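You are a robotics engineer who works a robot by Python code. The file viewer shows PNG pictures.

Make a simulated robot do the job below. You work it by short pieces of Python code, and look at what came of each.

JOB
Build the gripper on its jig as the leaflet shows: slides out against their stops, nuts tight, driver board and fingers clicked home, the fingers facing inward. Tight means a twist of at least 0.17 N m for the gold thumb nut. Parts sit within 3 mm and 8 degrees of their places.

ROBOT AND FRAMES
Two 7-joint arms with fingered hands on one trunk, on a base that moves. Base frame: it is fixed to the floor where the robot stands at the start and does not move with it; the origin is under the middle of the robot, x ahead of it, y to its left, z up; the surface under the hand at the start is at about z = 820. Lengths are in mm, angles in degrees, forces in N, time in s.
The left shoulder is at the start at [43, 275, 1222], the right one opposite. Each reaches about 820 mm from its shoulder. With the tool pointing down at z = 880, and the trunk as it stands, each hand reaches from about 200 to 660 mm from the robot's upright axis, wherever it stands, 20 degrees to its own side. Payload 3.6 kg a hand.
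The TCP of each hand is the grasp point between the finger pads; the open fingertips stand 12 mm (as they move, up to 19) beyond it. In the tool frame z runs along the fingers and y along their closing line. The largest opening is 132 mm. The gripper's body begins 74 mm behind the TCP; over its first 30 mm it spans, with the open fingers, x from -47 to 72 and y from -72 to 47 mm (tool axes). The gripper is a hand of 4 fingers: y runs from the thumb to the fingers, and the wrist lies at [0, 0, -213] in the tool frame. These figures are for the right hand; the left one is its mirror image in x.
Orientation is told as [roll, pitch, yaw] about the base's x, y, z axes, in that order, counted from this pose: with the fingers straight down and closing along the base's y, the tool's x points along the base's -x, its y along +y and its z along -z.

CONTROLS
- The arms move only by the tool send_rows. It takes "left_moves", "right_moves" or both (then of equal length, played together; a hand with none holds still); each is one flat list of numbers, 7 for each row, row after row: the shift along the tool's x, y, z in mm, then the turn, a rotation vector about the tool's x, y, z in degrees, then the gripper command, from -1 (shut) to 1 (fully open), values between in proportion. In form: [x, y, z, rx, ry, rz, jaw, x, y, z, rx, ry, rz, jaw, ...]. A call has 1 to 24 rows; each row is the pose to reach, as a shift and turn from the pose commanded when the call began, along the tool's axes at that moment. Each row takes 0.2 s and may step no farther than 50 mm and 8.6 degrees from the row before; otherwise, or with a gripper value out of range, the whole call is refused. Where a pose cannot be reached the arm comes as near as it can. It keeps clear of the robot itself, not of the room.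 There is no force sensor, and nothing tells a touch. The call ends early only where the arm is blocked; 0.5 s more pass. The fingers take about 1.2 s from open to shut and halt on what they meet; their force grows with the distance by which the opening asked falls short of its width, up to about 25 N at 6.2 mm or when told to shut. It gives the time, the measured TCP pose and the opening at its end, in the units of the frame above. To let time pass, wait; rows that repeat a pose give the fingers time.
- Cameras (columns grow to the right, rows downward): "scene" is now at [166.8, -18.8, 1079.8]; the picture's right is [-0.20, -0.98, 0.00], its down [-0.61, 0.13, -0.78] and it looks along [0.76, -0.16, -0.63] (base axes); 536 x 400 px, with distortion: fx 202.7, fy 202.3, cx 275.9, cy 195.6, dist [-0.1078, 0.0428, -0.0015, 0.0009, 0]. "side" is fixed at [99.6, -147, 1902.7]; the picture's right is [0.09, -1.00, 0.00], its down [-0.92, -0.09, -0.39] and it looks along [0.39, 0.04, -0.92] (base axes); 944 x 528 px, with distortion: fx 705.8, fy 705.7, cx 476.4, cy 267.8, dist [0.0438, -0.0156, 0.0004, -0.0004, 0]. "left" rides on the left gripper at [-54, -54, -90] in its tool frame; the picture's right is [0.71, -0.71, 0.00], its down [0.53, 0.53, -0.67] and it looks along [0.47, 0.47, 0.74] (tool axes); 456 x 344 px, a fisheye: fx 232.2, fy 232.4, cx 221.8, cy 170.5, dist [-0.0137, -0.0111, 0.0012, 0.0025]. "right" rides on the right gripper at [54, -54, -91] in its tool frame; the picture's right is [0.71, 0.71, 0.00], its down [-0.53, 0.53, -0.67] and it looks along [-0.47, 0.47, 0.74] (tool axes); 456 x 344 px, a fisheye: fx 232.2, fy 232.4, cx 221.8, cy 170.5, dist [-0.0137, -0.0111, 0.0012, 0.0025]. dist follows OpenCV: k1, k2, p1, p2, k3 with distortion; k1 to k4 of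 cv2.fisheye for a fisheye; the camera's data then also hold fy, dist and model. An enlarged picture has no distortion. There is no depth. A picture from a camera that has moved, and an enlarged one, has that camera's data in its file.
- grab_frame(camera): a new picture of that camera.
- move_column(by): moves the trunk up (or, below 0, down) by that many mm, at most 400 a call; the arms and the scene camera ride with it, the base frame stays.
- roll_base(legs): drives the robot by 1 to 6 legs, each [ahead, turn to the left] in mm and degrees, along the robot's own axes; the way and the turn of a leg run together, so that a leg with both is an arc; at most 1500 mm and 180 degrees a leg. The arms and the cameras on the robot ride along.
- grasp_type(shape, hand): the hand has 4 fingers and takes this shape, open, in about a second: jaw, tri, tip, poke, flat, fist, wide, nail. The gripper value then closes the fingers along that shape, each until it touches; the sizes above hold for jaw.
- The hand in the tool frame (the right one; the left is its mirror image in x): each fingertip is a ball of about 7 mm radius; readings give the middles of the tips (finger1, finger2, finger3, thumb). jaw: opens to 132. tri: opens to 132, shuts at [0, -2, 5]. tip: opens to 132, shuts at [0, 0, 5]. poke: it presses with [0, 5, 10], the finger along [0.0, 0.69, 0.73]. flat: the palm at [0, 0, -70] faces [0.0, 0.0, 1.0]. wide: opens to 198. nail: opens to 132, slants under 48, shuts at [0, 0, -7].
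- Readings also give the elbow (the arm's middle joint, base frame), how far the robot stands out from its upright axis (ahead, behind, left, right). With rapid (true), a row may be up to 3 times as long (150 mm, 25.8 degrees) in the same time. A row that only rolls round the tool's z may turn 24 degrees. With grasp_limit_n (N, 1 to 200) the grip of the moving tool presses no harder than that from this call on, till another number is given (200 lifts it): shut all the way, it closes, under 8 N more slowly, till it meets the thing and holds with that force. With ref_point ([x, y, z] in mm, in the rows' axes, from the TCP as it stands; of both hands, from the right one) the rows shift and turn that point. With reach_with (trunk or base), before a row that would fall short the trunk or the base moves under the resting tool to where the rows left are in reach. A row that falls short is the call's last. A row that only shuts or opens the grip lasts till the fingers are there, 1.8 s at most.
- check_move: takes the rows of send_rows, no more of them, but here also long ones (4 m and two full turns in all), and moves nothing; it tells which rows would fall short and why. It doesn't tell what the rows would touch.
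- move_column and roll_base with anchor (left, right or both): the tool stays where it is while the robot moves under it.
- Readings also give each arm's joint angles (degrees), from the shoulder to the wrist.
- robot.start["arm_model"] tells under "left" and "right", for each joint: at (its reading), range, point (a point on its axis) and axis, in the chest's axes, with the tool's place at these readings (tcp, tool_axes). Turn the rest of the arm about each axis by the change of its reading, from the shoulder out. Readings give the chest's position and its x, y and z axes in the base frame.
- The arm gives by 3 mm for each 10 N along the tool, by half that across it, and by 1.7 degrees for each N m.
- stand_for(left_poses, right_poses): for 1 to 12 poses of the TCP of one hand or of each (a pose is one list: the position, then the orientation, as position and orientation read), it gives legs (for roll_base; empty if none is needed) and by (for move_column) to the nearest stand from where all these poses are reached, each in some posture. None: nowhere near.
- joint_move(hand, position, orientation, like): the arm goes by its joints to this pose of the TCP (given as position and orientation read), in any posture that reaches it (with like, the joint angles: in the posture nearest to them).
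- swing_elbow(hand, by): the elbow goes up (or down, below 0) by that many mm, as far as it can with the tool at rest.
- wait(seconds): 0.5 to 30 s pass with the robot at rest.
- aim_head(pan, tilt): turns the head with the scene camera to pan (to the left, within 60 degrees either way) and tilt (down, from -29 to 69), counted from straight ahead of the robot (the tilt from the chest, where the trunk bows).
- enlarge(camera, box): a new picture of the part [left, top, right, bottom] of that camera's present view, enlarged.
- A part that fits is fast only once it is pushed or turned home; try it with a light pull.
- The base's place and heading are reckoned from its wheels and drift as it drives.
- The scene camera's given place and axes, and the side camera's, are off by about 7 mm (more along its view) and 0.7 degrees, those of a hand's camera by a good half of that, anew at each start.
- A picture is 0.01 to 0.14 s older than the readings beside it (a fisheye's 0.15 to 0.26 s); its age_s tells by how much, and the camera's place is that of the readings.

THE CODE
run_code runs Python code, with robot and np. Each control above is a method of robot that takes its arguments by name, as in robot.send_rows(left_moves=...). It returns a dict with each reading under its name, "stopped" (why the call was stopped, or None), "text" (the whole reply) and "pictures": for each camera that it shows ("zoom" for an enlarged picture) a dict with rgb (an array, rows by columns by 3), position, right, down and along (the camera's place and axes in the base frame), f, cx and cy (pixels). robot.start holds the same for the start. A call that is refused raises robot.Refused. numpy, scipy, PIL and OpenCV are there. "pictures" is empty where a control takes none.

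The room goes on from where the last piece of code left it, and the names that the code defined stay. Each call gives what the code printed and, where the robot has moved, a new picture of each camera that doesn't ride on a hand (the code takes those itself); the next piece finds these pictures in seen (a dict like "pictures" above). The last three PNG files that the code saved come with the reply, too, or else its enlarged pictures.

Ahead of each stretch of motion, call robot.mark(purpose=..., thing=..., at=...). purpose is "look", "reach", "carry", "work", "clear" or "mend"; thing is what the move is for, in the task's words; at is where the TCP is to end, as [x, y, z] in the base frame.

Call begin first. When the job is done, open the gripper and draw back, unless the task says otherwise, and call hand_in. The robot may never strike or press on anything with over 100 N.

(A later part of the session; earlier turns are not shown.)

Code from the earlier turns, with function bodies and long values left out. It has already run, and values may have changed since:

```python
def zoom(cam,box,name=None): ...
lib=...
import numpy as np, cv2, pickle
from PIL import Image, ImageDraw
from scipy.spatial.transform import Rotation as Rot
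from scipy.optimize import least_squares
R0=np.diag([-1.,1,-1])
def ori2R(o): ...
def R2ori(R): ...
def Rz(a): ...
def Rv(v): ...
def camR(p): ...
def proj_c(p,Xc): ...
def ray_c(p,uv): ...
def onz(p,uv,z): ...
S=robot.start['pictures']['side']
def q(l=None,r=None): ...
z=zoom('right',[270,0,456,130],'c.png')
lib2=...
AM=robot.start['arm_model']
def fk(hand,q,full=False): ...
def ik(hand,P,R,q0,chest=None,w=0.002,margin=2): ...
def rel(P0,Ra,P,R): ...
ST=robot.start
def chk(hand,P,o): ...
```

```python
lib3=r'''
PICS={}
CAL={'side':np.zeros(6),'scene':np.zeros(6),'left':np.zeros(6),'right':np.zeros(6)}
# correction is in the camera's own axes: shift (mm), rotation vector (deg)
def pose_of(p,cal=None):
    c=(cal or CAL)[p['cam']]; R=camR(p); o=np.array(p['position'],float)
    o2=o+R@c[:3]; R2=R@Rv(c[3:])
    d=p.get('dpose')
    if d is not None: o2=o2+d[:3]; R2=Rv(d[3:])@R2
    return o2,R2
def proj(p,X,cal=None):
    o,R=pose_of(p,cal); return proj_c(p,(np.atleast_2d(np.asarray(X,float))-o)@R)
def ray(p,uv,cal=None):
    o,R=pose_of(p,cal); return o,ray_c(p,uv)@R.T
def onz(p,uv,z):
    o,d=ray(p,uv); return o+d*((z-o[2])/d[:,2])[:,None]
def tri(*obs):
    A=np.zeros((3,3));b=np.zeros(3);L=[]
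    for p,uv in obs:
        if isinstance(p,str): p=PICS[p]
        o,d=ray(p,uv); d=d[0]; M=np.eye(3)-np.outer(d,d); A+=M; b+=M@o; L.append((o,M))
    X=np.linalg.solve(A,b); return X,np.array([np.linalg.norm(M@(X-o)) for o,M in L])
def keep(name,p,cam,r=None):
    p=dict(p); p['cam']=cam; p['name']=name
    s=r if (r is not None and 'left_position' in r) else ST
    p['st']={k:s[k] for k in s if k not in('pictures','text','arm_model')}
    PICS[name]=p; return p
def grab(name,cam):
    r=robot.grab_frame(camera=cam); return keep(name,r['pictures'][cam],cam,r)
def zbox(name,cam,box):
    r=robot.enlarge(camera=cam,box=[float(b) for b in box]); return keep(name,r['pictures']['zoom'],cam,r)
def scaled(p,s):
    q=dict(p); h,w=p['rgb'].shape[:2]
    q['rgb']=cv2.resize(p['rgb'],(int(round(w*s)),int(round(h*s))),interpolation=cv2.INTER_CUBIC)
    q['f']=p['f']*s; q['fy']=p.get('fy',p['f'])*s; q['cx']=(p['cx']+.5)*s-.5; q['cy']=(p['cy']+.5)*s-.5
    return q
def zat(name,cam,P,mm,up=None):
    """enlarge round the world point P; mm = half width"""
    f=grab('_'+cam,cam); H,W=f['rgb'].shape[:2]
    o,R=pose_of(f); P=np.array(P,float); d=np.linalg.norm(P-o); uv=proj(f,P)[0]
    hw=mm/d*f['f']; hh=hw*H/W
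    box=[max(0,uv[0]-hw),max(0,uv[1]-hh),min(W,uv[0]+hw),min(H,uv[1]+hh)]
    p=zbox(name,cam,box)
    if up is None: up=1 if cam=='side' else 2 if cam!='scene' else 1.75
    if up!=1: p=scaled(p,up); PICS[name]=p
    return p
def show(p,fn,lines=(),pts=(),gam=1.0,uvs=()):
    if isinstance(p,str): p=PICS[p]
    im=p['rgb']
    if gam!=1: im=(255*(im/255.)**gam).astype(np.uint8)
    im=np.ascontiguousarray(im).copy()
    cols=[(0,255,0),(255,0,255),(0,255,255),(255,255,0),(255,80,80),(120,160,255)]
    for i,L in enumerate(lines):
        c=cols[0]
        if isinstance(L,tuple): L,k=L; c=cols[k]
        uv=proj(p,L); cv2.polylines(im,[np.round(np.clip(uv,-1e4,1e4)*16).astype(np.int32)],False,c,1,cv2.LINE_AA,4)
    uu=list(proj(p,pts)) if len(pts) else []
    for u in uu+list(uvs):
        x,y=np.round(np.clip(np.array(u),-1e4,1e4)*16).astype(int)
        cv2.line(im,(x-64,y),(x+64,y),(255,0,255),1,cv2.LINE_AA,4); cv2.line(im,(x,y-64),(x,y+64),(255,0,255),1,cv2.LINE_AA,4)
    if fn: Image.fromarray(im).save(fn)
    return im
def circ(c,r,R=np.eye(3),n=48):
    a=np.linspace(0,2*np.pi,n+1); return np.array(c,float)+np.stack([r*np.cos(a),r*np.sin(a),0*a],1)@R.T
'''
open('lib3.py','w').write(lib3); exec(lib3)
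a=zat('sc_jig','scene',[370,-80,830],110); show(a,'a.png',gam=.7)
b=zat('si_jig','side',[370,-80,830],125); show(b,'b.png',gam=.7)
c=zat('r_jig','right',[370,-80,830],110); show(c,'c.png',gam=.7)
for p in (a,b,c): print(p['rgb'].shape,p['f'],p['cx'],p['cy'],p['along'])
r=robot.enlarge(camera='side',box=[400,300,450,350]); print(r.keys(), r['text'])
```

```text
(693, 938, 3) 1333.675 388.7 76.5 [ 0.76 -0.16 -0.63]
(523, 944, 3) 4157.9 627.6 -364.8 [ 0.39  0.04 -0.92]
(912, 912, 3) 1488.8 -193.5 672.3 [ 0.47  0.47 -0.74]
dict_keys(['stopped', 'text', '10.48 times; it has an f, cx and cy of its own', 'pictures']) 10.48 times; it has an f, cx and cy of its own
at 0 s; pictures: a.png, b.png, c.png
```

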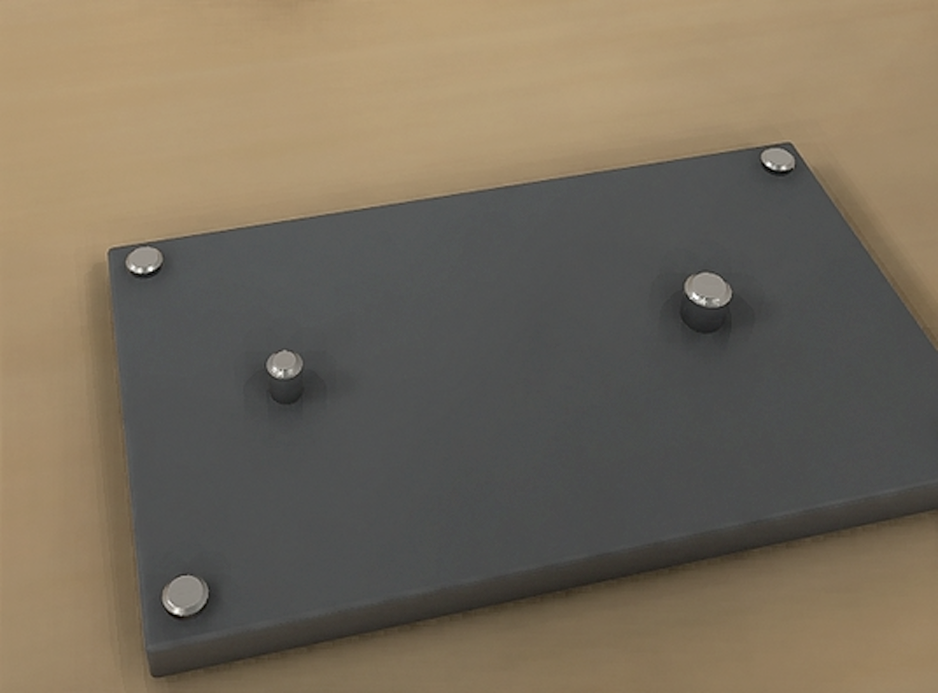

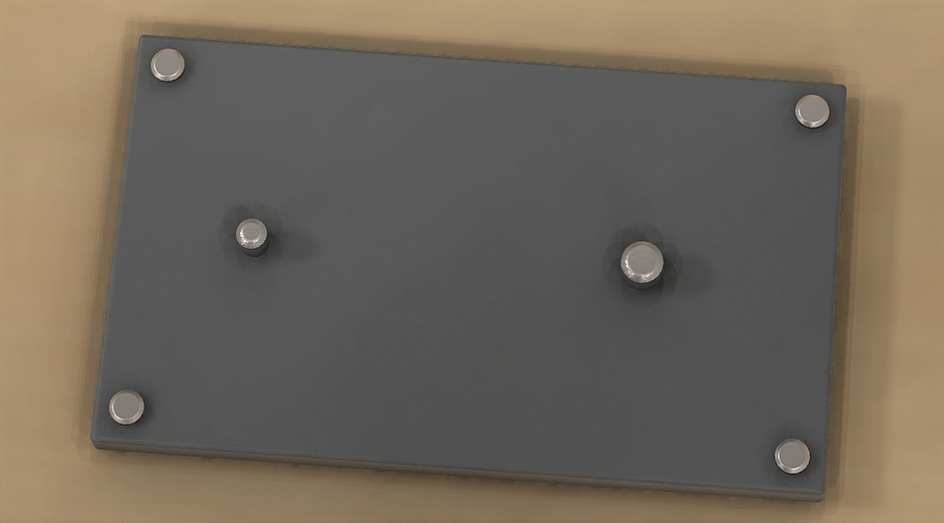

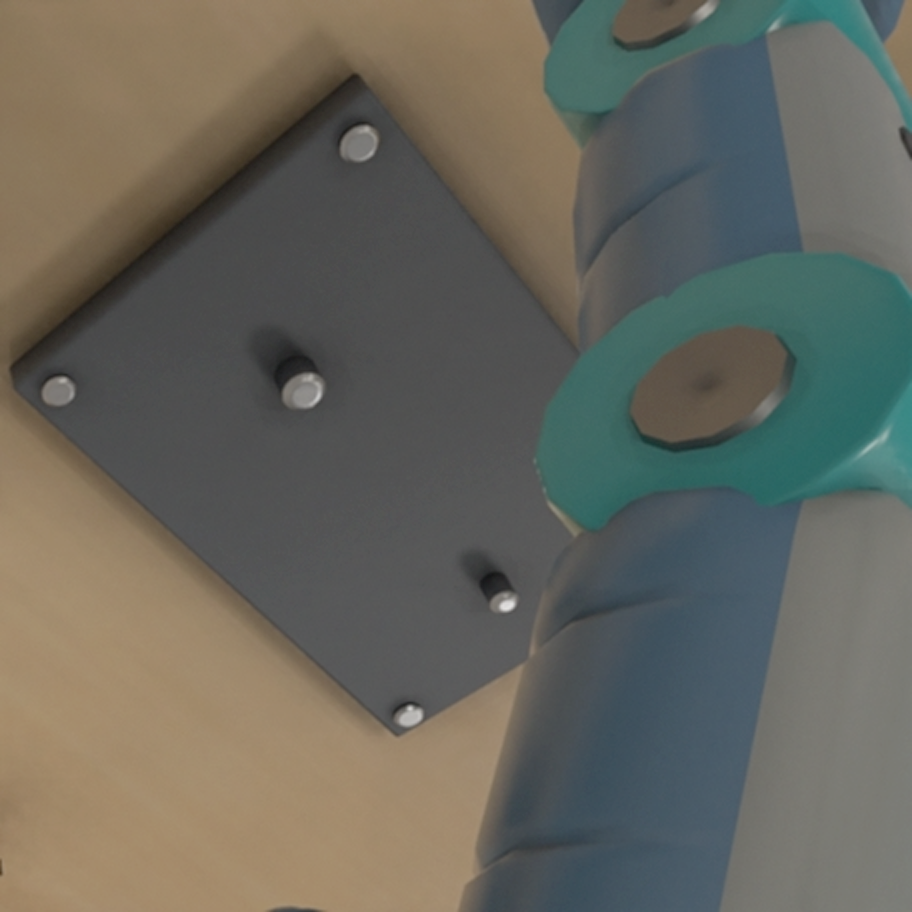

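```python
OBS={}
def ob(pic,**k):
    for n,uv in k.items(): OBS[(pic,n)]=np.array(uv,float)
ob('sc_jig',jBL=(144,258),jBR=(778,158),jFL=(185,592),dL=(285,359),dR=(708,285))
ob('si_jig',jBL=(167,64),jBR=(812,109),jFL=(126,406),jFR=(792,455),dL=(252,232),dR=(643,259))
ob('r_jig',jFR=(359,143),jBR=(58,391),jBL=(408,716),dR=(304,392),dL=(506,604))
a=zat('l_jig','left',[370,-60,830],110); show(a,'a.png',gam=.7)
b=zat('l_base','left',[640,150,830],110); show(b,'b.png',gam=.7)
c=zat('r_base','right',[650,110,840],150); show(c,'c.png',gam=.7)
```

```text
at 0 s; pictures: a.png, b.png, c.png
```

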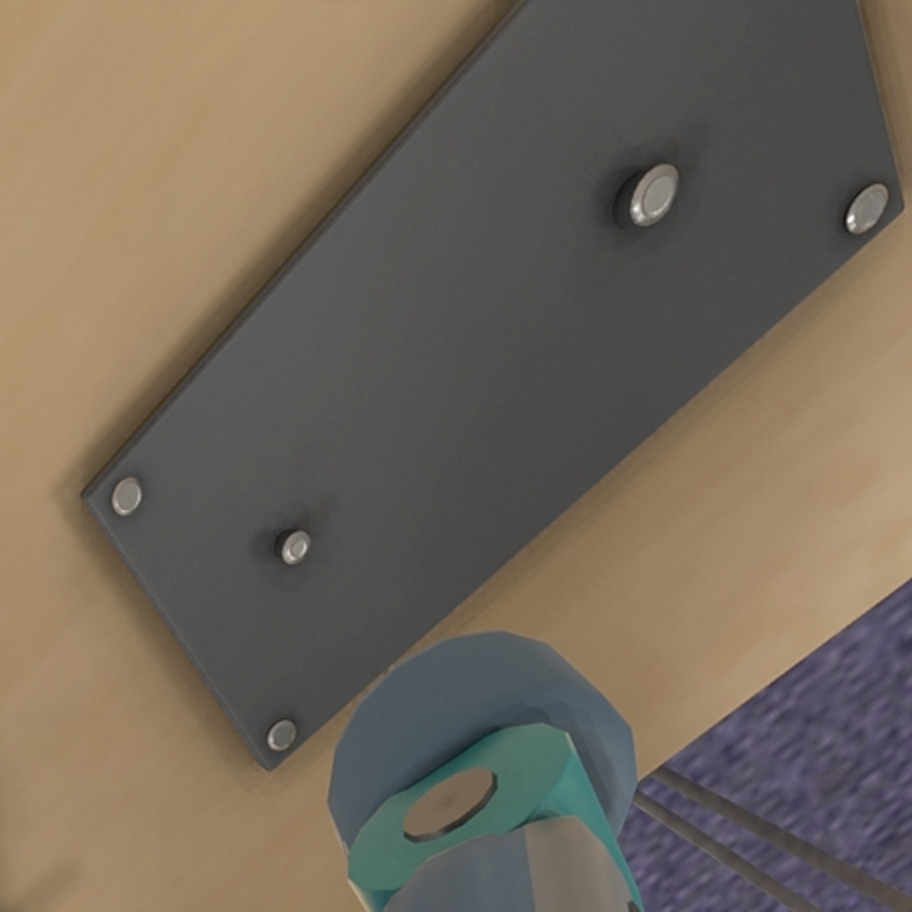

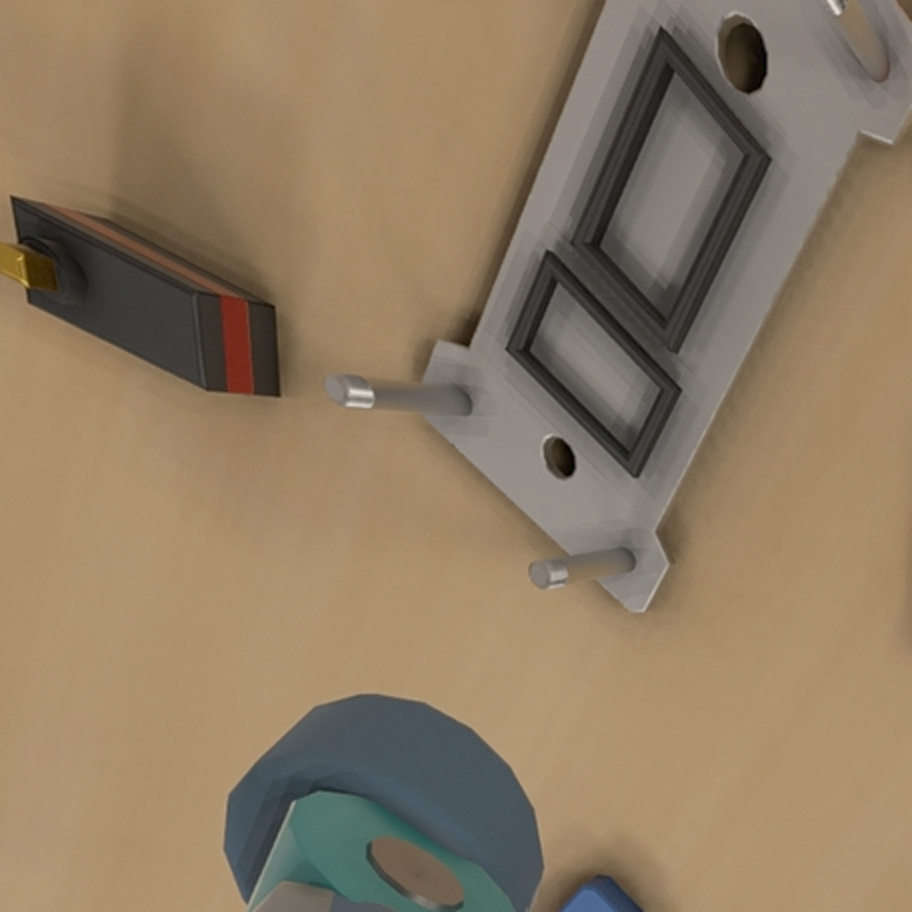

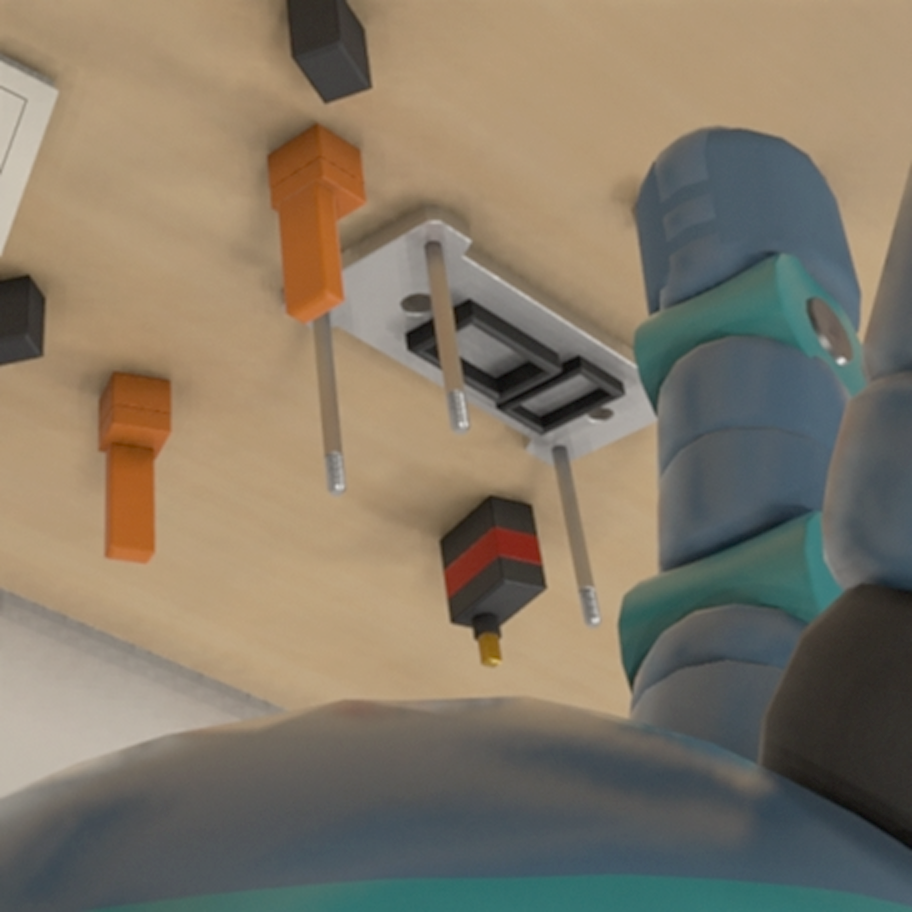

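```python
a=zat('sc_base','scene',[640,130,850],130); show(a,'a.png',gam=.7)
b=zat('si_base','side',[630,110,840],130); show(b,'b.png',gam=.7)
c=zat('r_tray','right',[320,-340,835],80); show(c,'c.png',gam=.7)
```

```text
at 0 s; pictures: a.png, b.png, c.png
```

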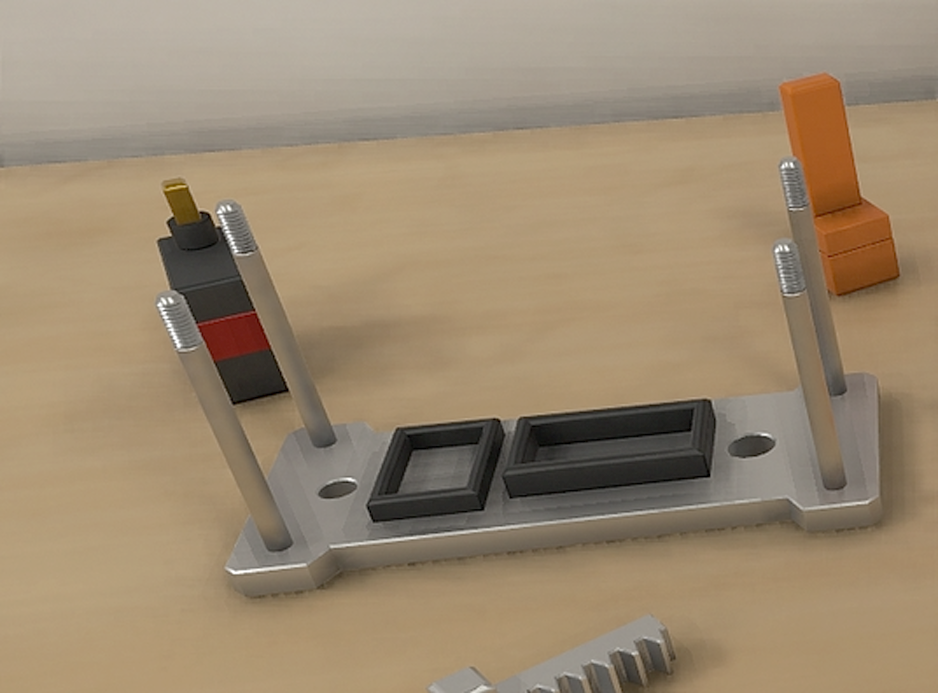

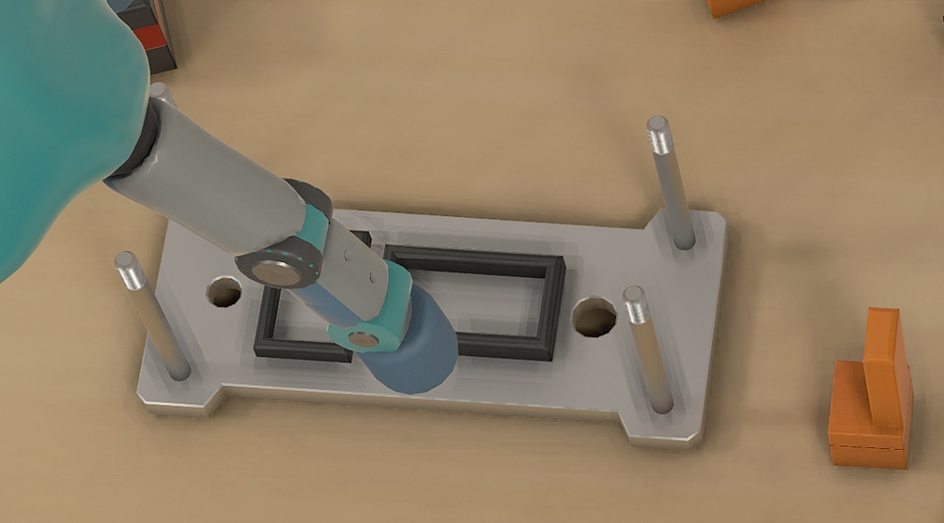

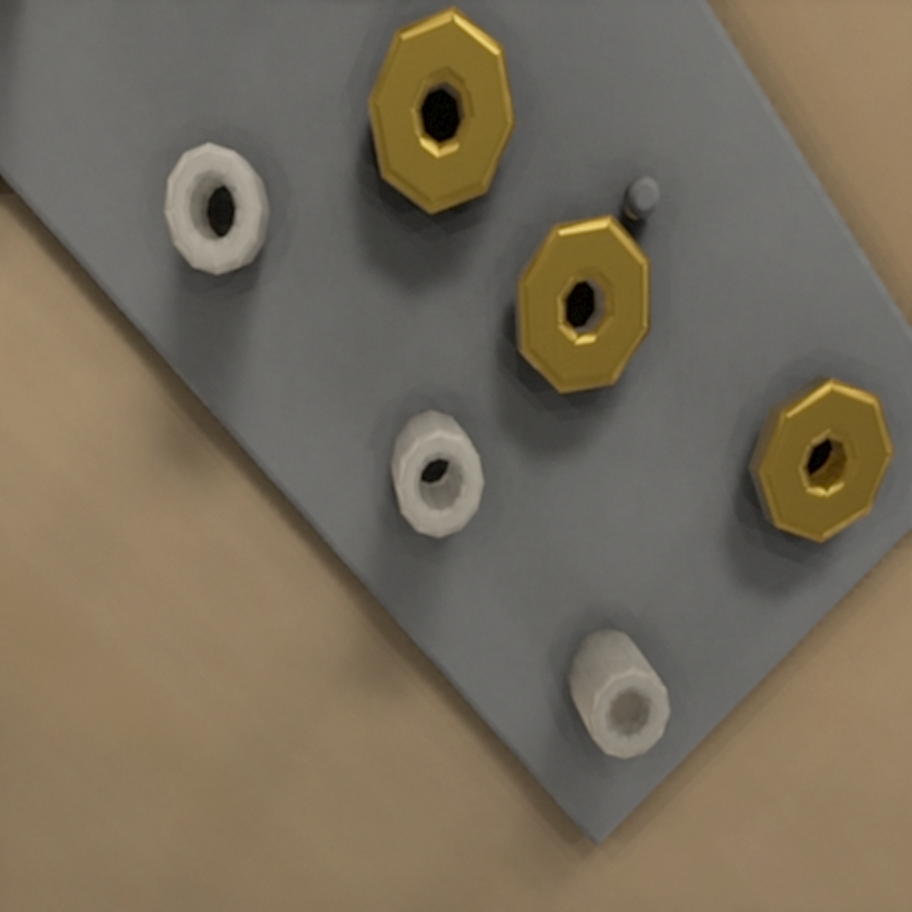

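```python
ob('l_jig',jBL=(126,496),jFL=(282,735),jFR=(868,208),dL=(297,548),dR=(656,193))
ob('l_base',bhL=(559,457),bhR=(742,53),rBL=(338,389),rFL=(541,575))
ob('r_base',bhR=(417,303),rFR=(461,427),rBR=(337,489),rBL=(593,622),shaft=(491,664))
ob('sc_base',bhL=(337,487),bhR=(751,444),rFL=(168,295),rBL=(227,204),rBR=(789,159),rFR=(784,242),shaft=(174,182))
ob('si_base',bhL=(223,291),bhR=(594,316),rFL=(125,258),rBR=(657,122),rFR=(634,292))
ob('r_tray',sp1=(630,713),sp2=(439,488),sp3=(214,207),n1=(826,462),n2=(586,306),n3=(440,112))
a=zat('sc_tray','scene',[310,-370,835],125); show(a,'a.png',gam=.8)
b=zat('si_tray','side',[315,-400,835],160); show(b,'b.png',gam=.8)
c=zat('r_pin','right',[490,-380,830],100); show(c,'c.png',gam=.6)
```

```text
at 0 s; pictures: a.png, b.png, c.png
```

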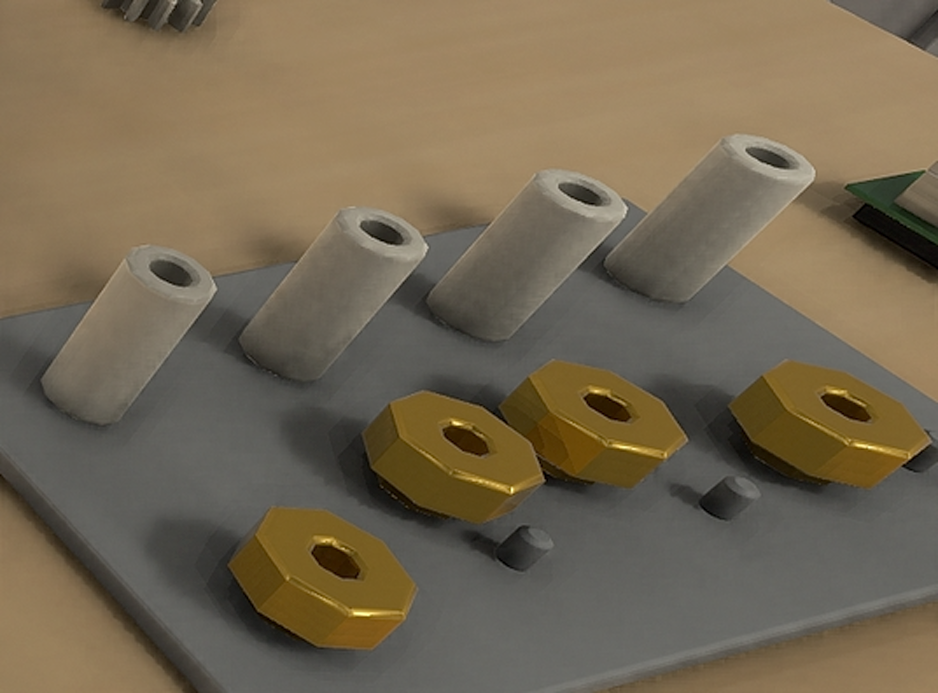

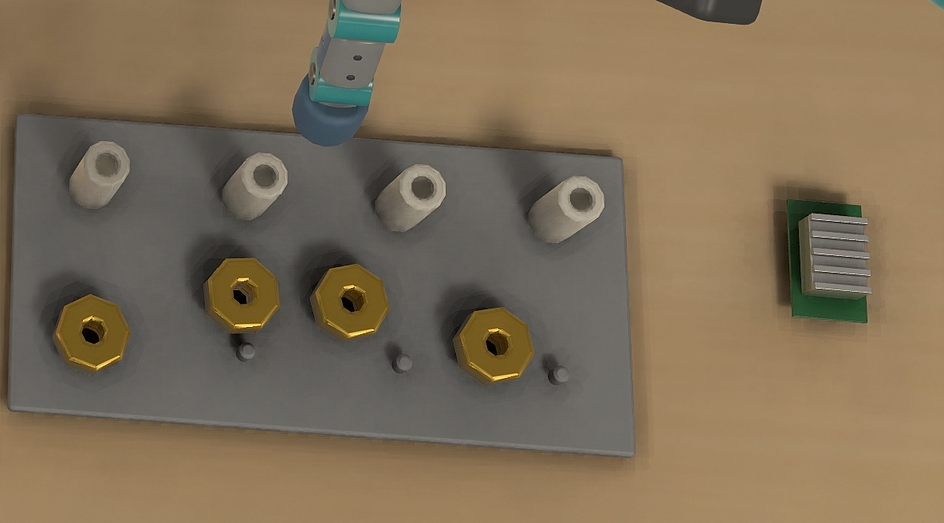

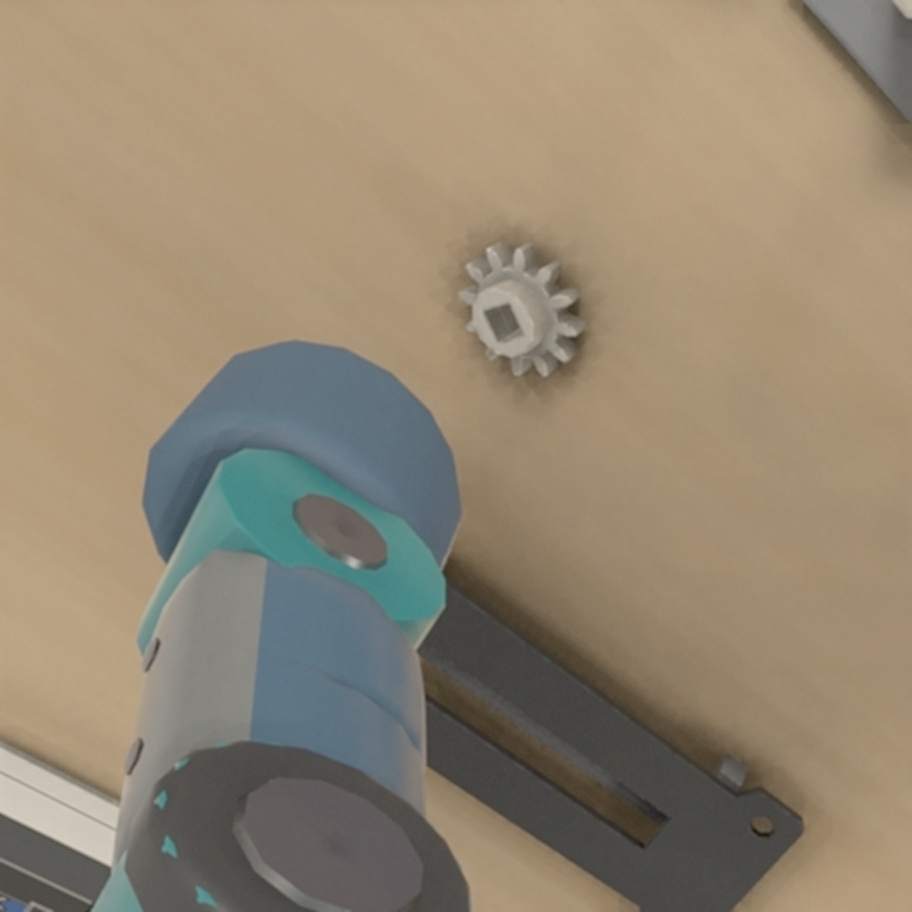

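```python
a=zat('sc_cov','scene',[510,-350,830],125); show(a,'a.png',gam=.6)
b=zat('si_blue','side',[486,300,835],170); show(b,'b.png',gam=.7)
c=zat('l_blue','left',[486,323,830],110); show(c,'c.png',gam=.7)
```

```text
at 0 s; pictures: a.png, b.png, c.png
```

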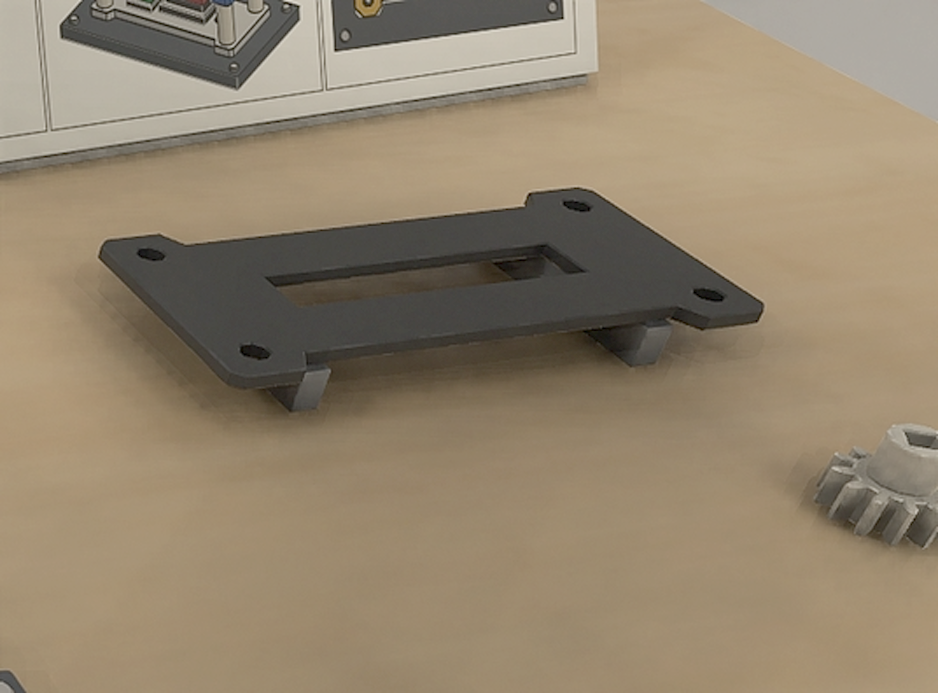

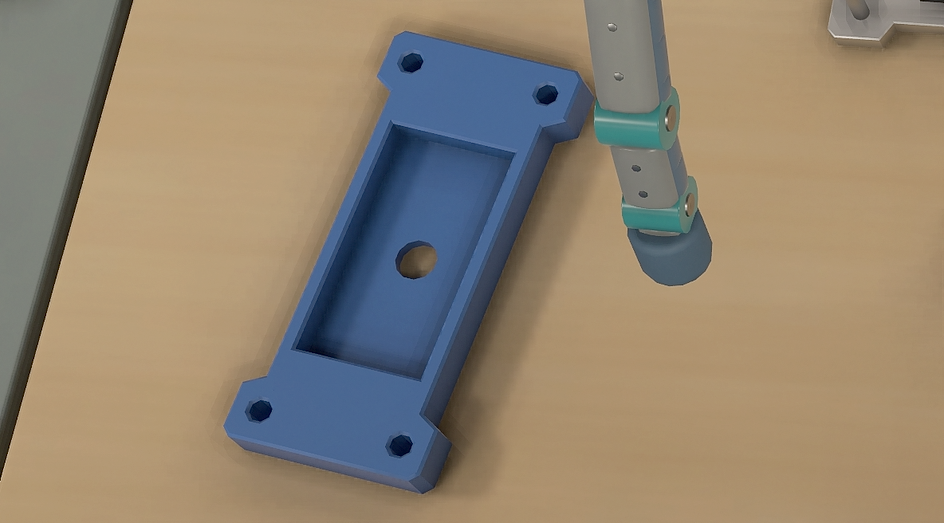

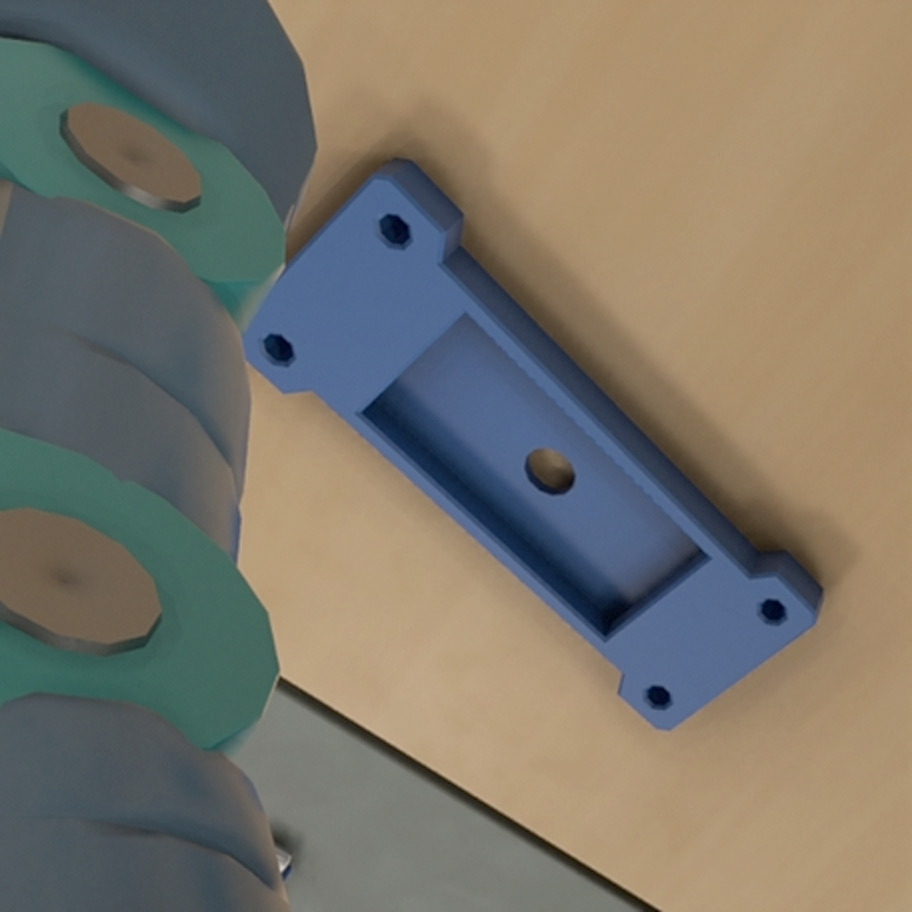

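```python
ob('sc_tray',sp1=(172,271),sp2=(383,231),sp3=(581,192),sp4=(769,156),n1=(337,556),n2=(466,437),n3=(607,403),n4=(846,403))
ob('si_tray',sp1=(108,163),sp2=(265,174),sp3=(423,186),sp4=(581,199),n1=(93,331),n2=(243,292),n3=(353,299),n4=(498,343))
ob('r_pin',pin=(503,322),cFL=(763,826))
ob('sc_cov',cFL=(254,351),cBL=(151,254),cBR=(576,205),cFR=(709,294),pin=(920,437))
ob('si_blue',b1=(411,62),b2=(546,93),b3=(259,410),b4=(400,445),bc=(416,260))
ob('l_blue',b1=(278,349),b2=(395,230),b3=(657,697),b4=(772,610),bc=(550,470))
SAMEZ=[['jBL','jBR','jFL','jFR'],['dL','dR'],['sp1','sp2','sp3','sp4'],['n1','n2','n3','n4'],['b1','b2','b3','b4'],['rFL','rFR','rBL','rBR'],['bhL','bhR'],['cFL','cFR','cBL','cBR']]
def ba0(verbose=True):
    names=sorted({n for _,n in OBS}); X0={}
    for n in names:
        o=[(PICS[p],uv) for (p,m),uv in OBS.items() if m==n]
        X0[n]=tri(*o)[0] if len(o)>1 else onz(o[0][0],o[0][1],835)[0]
    cams=['side','scene','left','right']; sg={'side':[4,4,6,.45,.45,.45],'scene':[4,4,6,.45,.45,.45],'left':[2.2,2.2,3.3,.25,.25,.25],'right':[2.2,2.2,3.3,.25,.25,.25]}
    def un(x): return {c:x[6*i:6*i+6] for i,c in enumerate(cams)},{n:x[24+3*i:27+3*i] for i,n in enumerate(names)}
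    def f(x):
        cal,X=un(x); r=[]
        for (p,n),uv in OBS.items(): r+=list((proj(PICS[p],X[n],cal)[0]-uv)/1.2)
        for c in cams: r+=list(cal[c]/sg[c])
        for g in SAMEZ:
            z=np.array([X[n][2] for n in g]); r+=list((z-z.mean())/.15)
        return np.array(r)
    s=least_squares(f,np.r_[np.zeros(24),np.concatenate([X0[n] for n in names])],loss='soft_l1')
    cal,X=un(s.x); res=s.fun[:2*len(OBS)].reshape(-1,2)*1.2
    if verbose:
        print('rms',np.sqrt((res**2).mean()))
        for k,e in zip(OBS,res):
            if np.abs(e).max()>2: print(k,e)
        for c in cams: print(c,cal[c])
        for n in names: print(n,X[n])
    return cal,X
cal,X=ba0(); CAL.update(cal)
```

```text
rms 0.5828804032734923
('r_tray', 'sp2') [ 0.34 -4.2 ]
side [ 1.35  1.42  1.52 -0.15  0.37 -0.08]
scene [-7.79 -1.08  5.3  -0.03  0.51 -0.33]
left [ 0.06  0.28  1.33  0.02  0.21 -0.16]
right [-0.55 -0.09 -2.85  0.27 -0.26  0.06]
b1 [553.52 326.49 834.1 ]
b2 [546.   276.86 834.11]
b3 [422.9  346.47 834.1 ]
b4 [415.43 296.66 834.09]
bc [484.75 311.82 822.8 ]
bhL [616.52 168.97 826.43]
bhR [618.87  66.67 826.42]
cBL [ 567.31 -289.94  835.05]
cBR [ 570.6  -422.29  835.05]
cFL [ 517.3  -290.81  835.05]
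cFR [ 520.11 -423.37  835.05]
dL [366.49 -31.62 840.57]
dR [ 368.92 -133.86  840.49]
jBL [412.22  -2.42 832.06]
jBR [ 416.02 -174.96  832.06]
jFL [319.81  -4.48 832.07]
jFR [ 323.51 -177.03  832.06]
n1 [ 277.59 -286.71  839.68]
n2 [ 294.31 -334.09  839.65]
n3 [ 295.58 -369.2   839.61]
n4 [ 286.15 -415.15  839.64]
pin [ 448.24 -417.63  838.83]
rBL [640.8  177.11 893.15]
rBR [644.09  45.29 893.18]
rFL [590.89 176.12 893.15]
rFR [593.92  44.06 893.15]
shaft [712.37 216.99 872.41]
sp1 [ 326.66 -285.96  861.65]
sp2 [ 327.99 -336.08  861.64]
sp3 [ 328.8  -386.29  861.61]
sp4 [ 329.77 -436.29  861.64]
at 0 s; pictures: none, as the robot has not moved
```

```python
lib4=r'''
def ortho(p,c,yaw,hx,hy,s=5,grid=10,gam=.7,R=None,lines=()):
    """top view of plane through c; picture up = local +x, picture left = local +y"""
    if isinstance(p,str): p=PICS[p]
    R=Rz(yaw) if R is None else R
    xs=hx-np.arange(int(2*hx*s)+1)/s; ys=hy-np.arange(int(2*hy*s)+1)/s
    X,Y=np.meshgrid(xs,ys,indexing='ij'); P=np.stack([X.ravel(),Y.ravel(),0*X.ravel()],1)@R.T+np.array(c,float)
    uv=proj(p,P).astype(np.float32)
    im=cv2.remap(p['rgb'],uv[:,0].reshape(X.shape),uv[:,1].reshape(X.shape),cv2.INTER_CUBIC)
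    im=np.ascontiguousarray((255*(im/255.)**gam).astype(np.uint8))
    if grid:
        for gx in np.arange(-(hx//grid)*grid,hx+.1,grid):
            for gy in np.arange(-(hy//grid)*grid,hy+.1,grid):
                u,v=int(round((hy-gy)*s)),int(round((hx-gx)*s)); k=3 if (gx==0 and gy==0) else 1
                im[max(v-k,0):v+k+1,min(u,im.shape[1]-1)]=(0,255,0); im[min(v,im.shape[0]-1),max(u-k,0):u+k+1]=(0,255,0)
    for L in lines:
        L=np.array(L,float); q=np.stack([(hy-L[:,1])*s,(hx-L[:,0])*s],1)
        cv2.polylines(im,[np.round(q*16).astype(np.int32)],False,(255,0,255),1,cv2.LINE_AA,4)
    return im
def sv(fn,*ims,ax=1):
    ims=[i for i in ims]
    if ax==1:
        h=max(i.shape[0] for i in ims); ims=[np.pad(i,((0,h-i.shape[0]),(0,0),(0,0))) for i in ims]
    else:
        w=max(i.shape[1] for i in ims); ims=[np.pad(i,((0,0),(0,w-i.shape[1]),(0,0))) for i in ims]
    Image.fromarray(np.concatenate(ims,ax)).save(fn)
'''
open('lib4.py','w').write(lib4); exec(lib4)
Cb=np.mean([X[k] for k in ['rFL','rFR','rBL','rBR']],0); print(Cb)
sv('a.png',ortho('si_base',[Cb[0],Cb[1],826.4],1.35,40,90),ortho('l_base',[Cb[0],Cb[1],826.4],1.35,40,90),ax=0)
Cu=np.mean([X[k] for k in ['b1','b2','b3','b4']],0); d=(X['b1']+X['b2']-X['b3']-X['b4']); yawU=np.degrees(np.arctan2(d[1],d[0]))-90; print(Cu,yawU)
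sv('b.png',ortho('si_blue',Cu,yawU,40,90),ortho('l_blue',Cu,yawU,40,90),ax=0)
def loc(P,c,yaw): return (np.atleast_2d(P)-c)@Rz(yaw)
B=np.array([Cb[0],Cb[1],820])
for n,o in dict(s_FR=[('sc_base',(711,455)),('l_base',(768,158)),('si_base',(553,348))],s_BR=[('sc_base',(712,400)),('l_base',(661,29)),('si_base',(565,257))],s_FL=[('sc_base',(504,474)),('l_base',(668,345))],
   d_FL=[('sc_base',(366,503)),('l_base',(632,473)),('si_base',(254,346))],d_BL=[('sc_base',(399,425)),('l_base',(506,349))],d_BR=[('sc_base',(501,418)),('l_base',(549,252))],d_FR=[('sc_base',(479,493)),('l_base',(677,391))]).items():
    P,e=tri(*o); print(n,loc(P,B,1.35),e)
```

```text
[617.43 110.65 893.16]
[484.46 311.62 834.1 ] -98.65960243554929
s_FR [[-14.01 -35.05  12.56]] [0.74 1.28 0.76]
s_BR [[ 14.54 -34.48  12.85]] [0.19 0.68 0.58]
s_FL [[-12.85  14.3   12.68]] [0.2 0.2]
d_FL [[-17.95  45.94  11.48]] [0.4  0.43 0.13]
d_BL [[18.97 45.25 12.57]] [0.4 0.4]
d_BR [[18.52 19.95 11.85]] [0.24 0.24]
d_FR [[-18.62  20.46  11.31]] [0.44 0.44]
at 0 s; pictures: a.png, b.png
```

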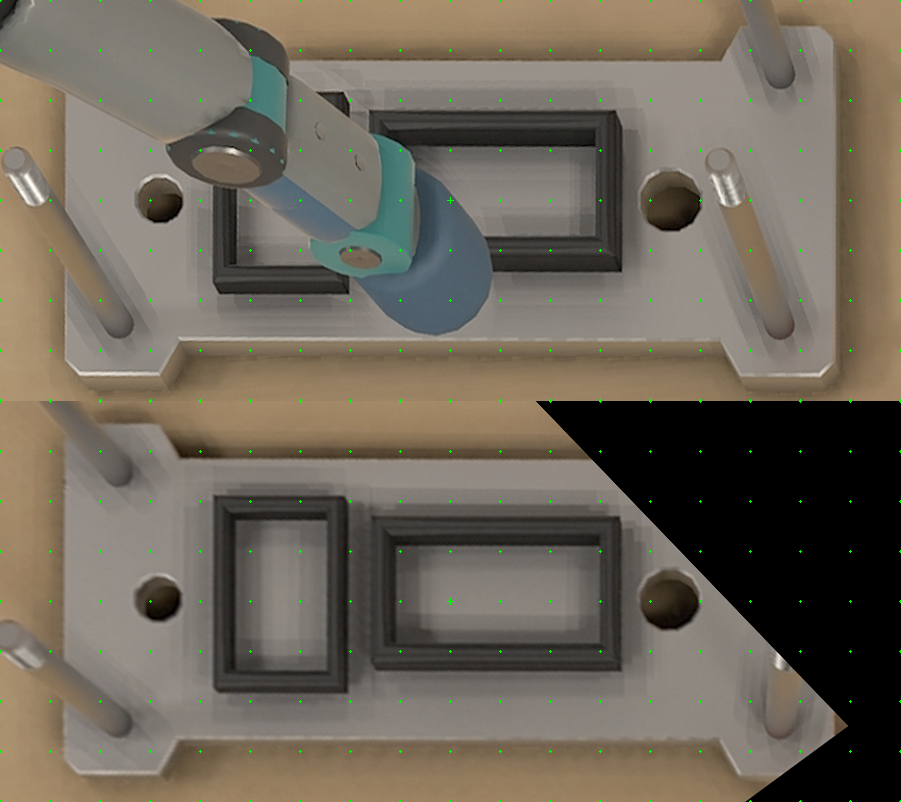

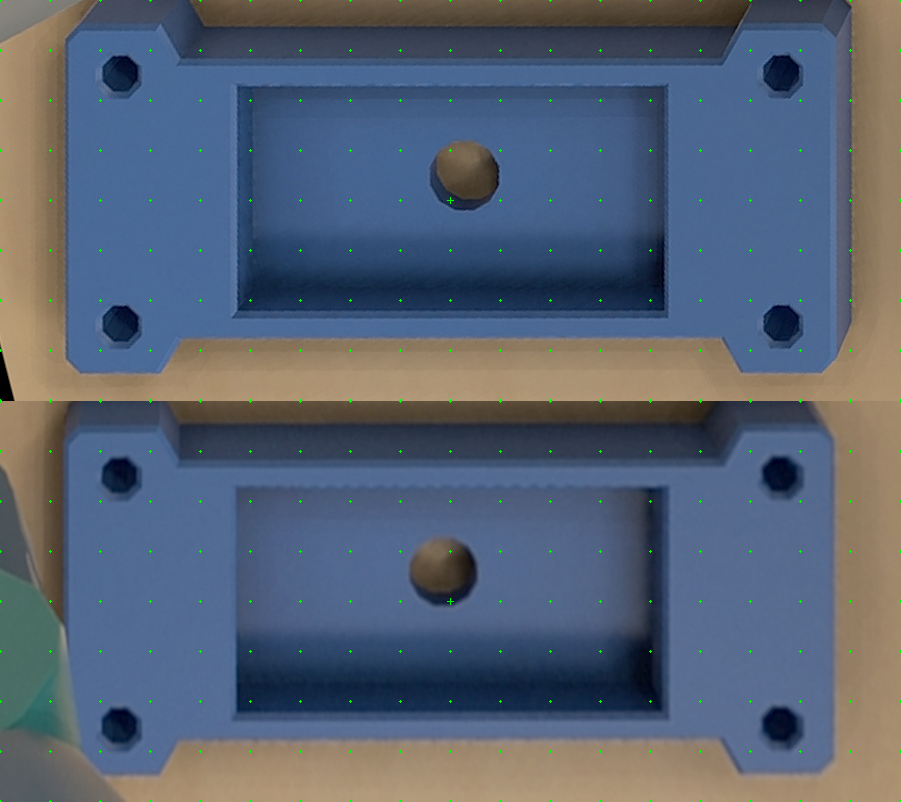

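```python
S=grab('si0','side')
z1=zbox('t1','side',[150,450,330,528]); z2=zbox('t2','side',[600,470,760,528])
sv('a.png',z1['rgb'][100:],z2['rgb'][150:],ax=0)
for uv,z in [((245,484),0),((275,483),0),((250,470),0),((640,514),0),((690,516),0),((372,490),300),((462,500),300),((466,500),200),((504,502),200),((372,490),200),((462,500),200)]: print(uv,z,onz(S,uv,z)[0])
ch0=np.array(ST['chest position']); cR0=np.array(ST['chest axes']).T
def chest_for(x,y,h,dz=0): return (np.array([x,y,ch0[2]+dz]),Rz(h)@cR0)
T={'left':[('base',[617,111,832],91),('servo',[695,215,850],0),('blue',[484,312,833],-8),('rackB',[325,135,840],0),('jigL',[368,-90,842],91),('jigHi',[368,-90,960],91)],
   'right':[('board',[328,-523,838],90),('cover',[544,-357,838],91),('pin',[448,-418,838],90),('nut1',[278,-287,840],90),('rodBL',[391,-23,900],90),('rodFL',[341,-24,900],90),('rodFLhi',[341,-24,950],90)]}
for st in [(5,1,0,0),(55,-6,-15,0),(55,-6,-15,-40),(70,-6,-12,0),(45,-6,-18,-30),(90,0,-8,0)]:
    out=[]
    for h in T:
        for n,P,yaw in T[h]:
            q,e,er=ik(h,P,ori2R([0,0,yaw]),AM[h]['at'],chest_for(*st)); out.append('%s %d/%d'%(n,q[3],e))
    print(st,' | '.join(out))
```

```text
(245, 484) 0 [240.85 448.14   0.  ]
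(275, 483) 0 [249.93 372.64   0.  ]
(250, 470) 0 [275.93 443.23   0.  ]
(640, 514) 0 [ 262.45 -562.31    0.  ]
(690, 516) 0 [ 270.38 -687.95    0.  ]
(372, 490) 300 [230.47  79.93 300.  ]
(462, 500) 300 [ 228.02 -115.73  300.  ]
(466, 500) 200 [ 236.93 -122.79  200.  ]
(504, 502) 200 [ 240.83 -209.66  200.  ]
(372, 490) 200 [238.68  94.19 200.  ]
(462, 500) 200 [ 236.08 -113.69  200.  ]
(5, 1, 0, 0) base 11/7 | servo 11/29 | blue 87/0 | rackB 119/0 | jigL 73/0 | jigHi 81/0 | board 105/0 | cover 66/0 | pin 92/0 | nut1 134/0 | rodBL 96/0 | rodFL 107/0 | rodFLhi 109/0
(55, -6, -15, 0) base 77/0 | servo 57/0 | blue 116/0 | rackB 141/0 | jigL 100/0 | jigHi 108/0 | board 102/0 | cover 57/0 | pin 86/0 | nut1 130/0 | rodBL 90/0 | rodFL 101/0 | rodFLhi 103/0
(55, -6, -15, -40) base 81/0 | servo 62/0 | blue 120/0 | rackB 141/5 | jigL 103/0 | jigHi 108/0 | board 105/0 | cover 62/0 | pin 90/0 | nut1 134/0 | rodBL 92/0 | rodFL 103/0 | rodFLhi 104/0
(70, -6, -12, 0) base 77/0 | servo 58/0 | blue 117/0 | rackB 140/0 | jigL 99/0 | jigHi 107/0 | board 107/0 | cover 69/0 | pin 94/0 | nut1 136/0 | rodBL 96/0 | rodFL 106/0 | rodFLhi 109/0
(45, -6, -18, -30) base 82/0 | servo 63/0 | blue 120/0 | rackB 141/5 | jigL 104/0 | jigHi 110/0 | board 99/0 | cover 49/0 | pin 82/0 | nut1 128/0 | rodBL 86/0 | rodFL 98/0 | rodFLhi 99/0
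(90, 0, -8, 0) base 76/0 | servo 58/0 | blue 117/0 | rackB 139/0 | jigL 96/0 | jigHi 104/0 | board 113/0 | cover 82/0 | pin 103/0 | nut1 141/0 | rodBL 105/0 | rodFL 114/0 | rodFLhi 117/0
at 0 s; pictures: a.png
```

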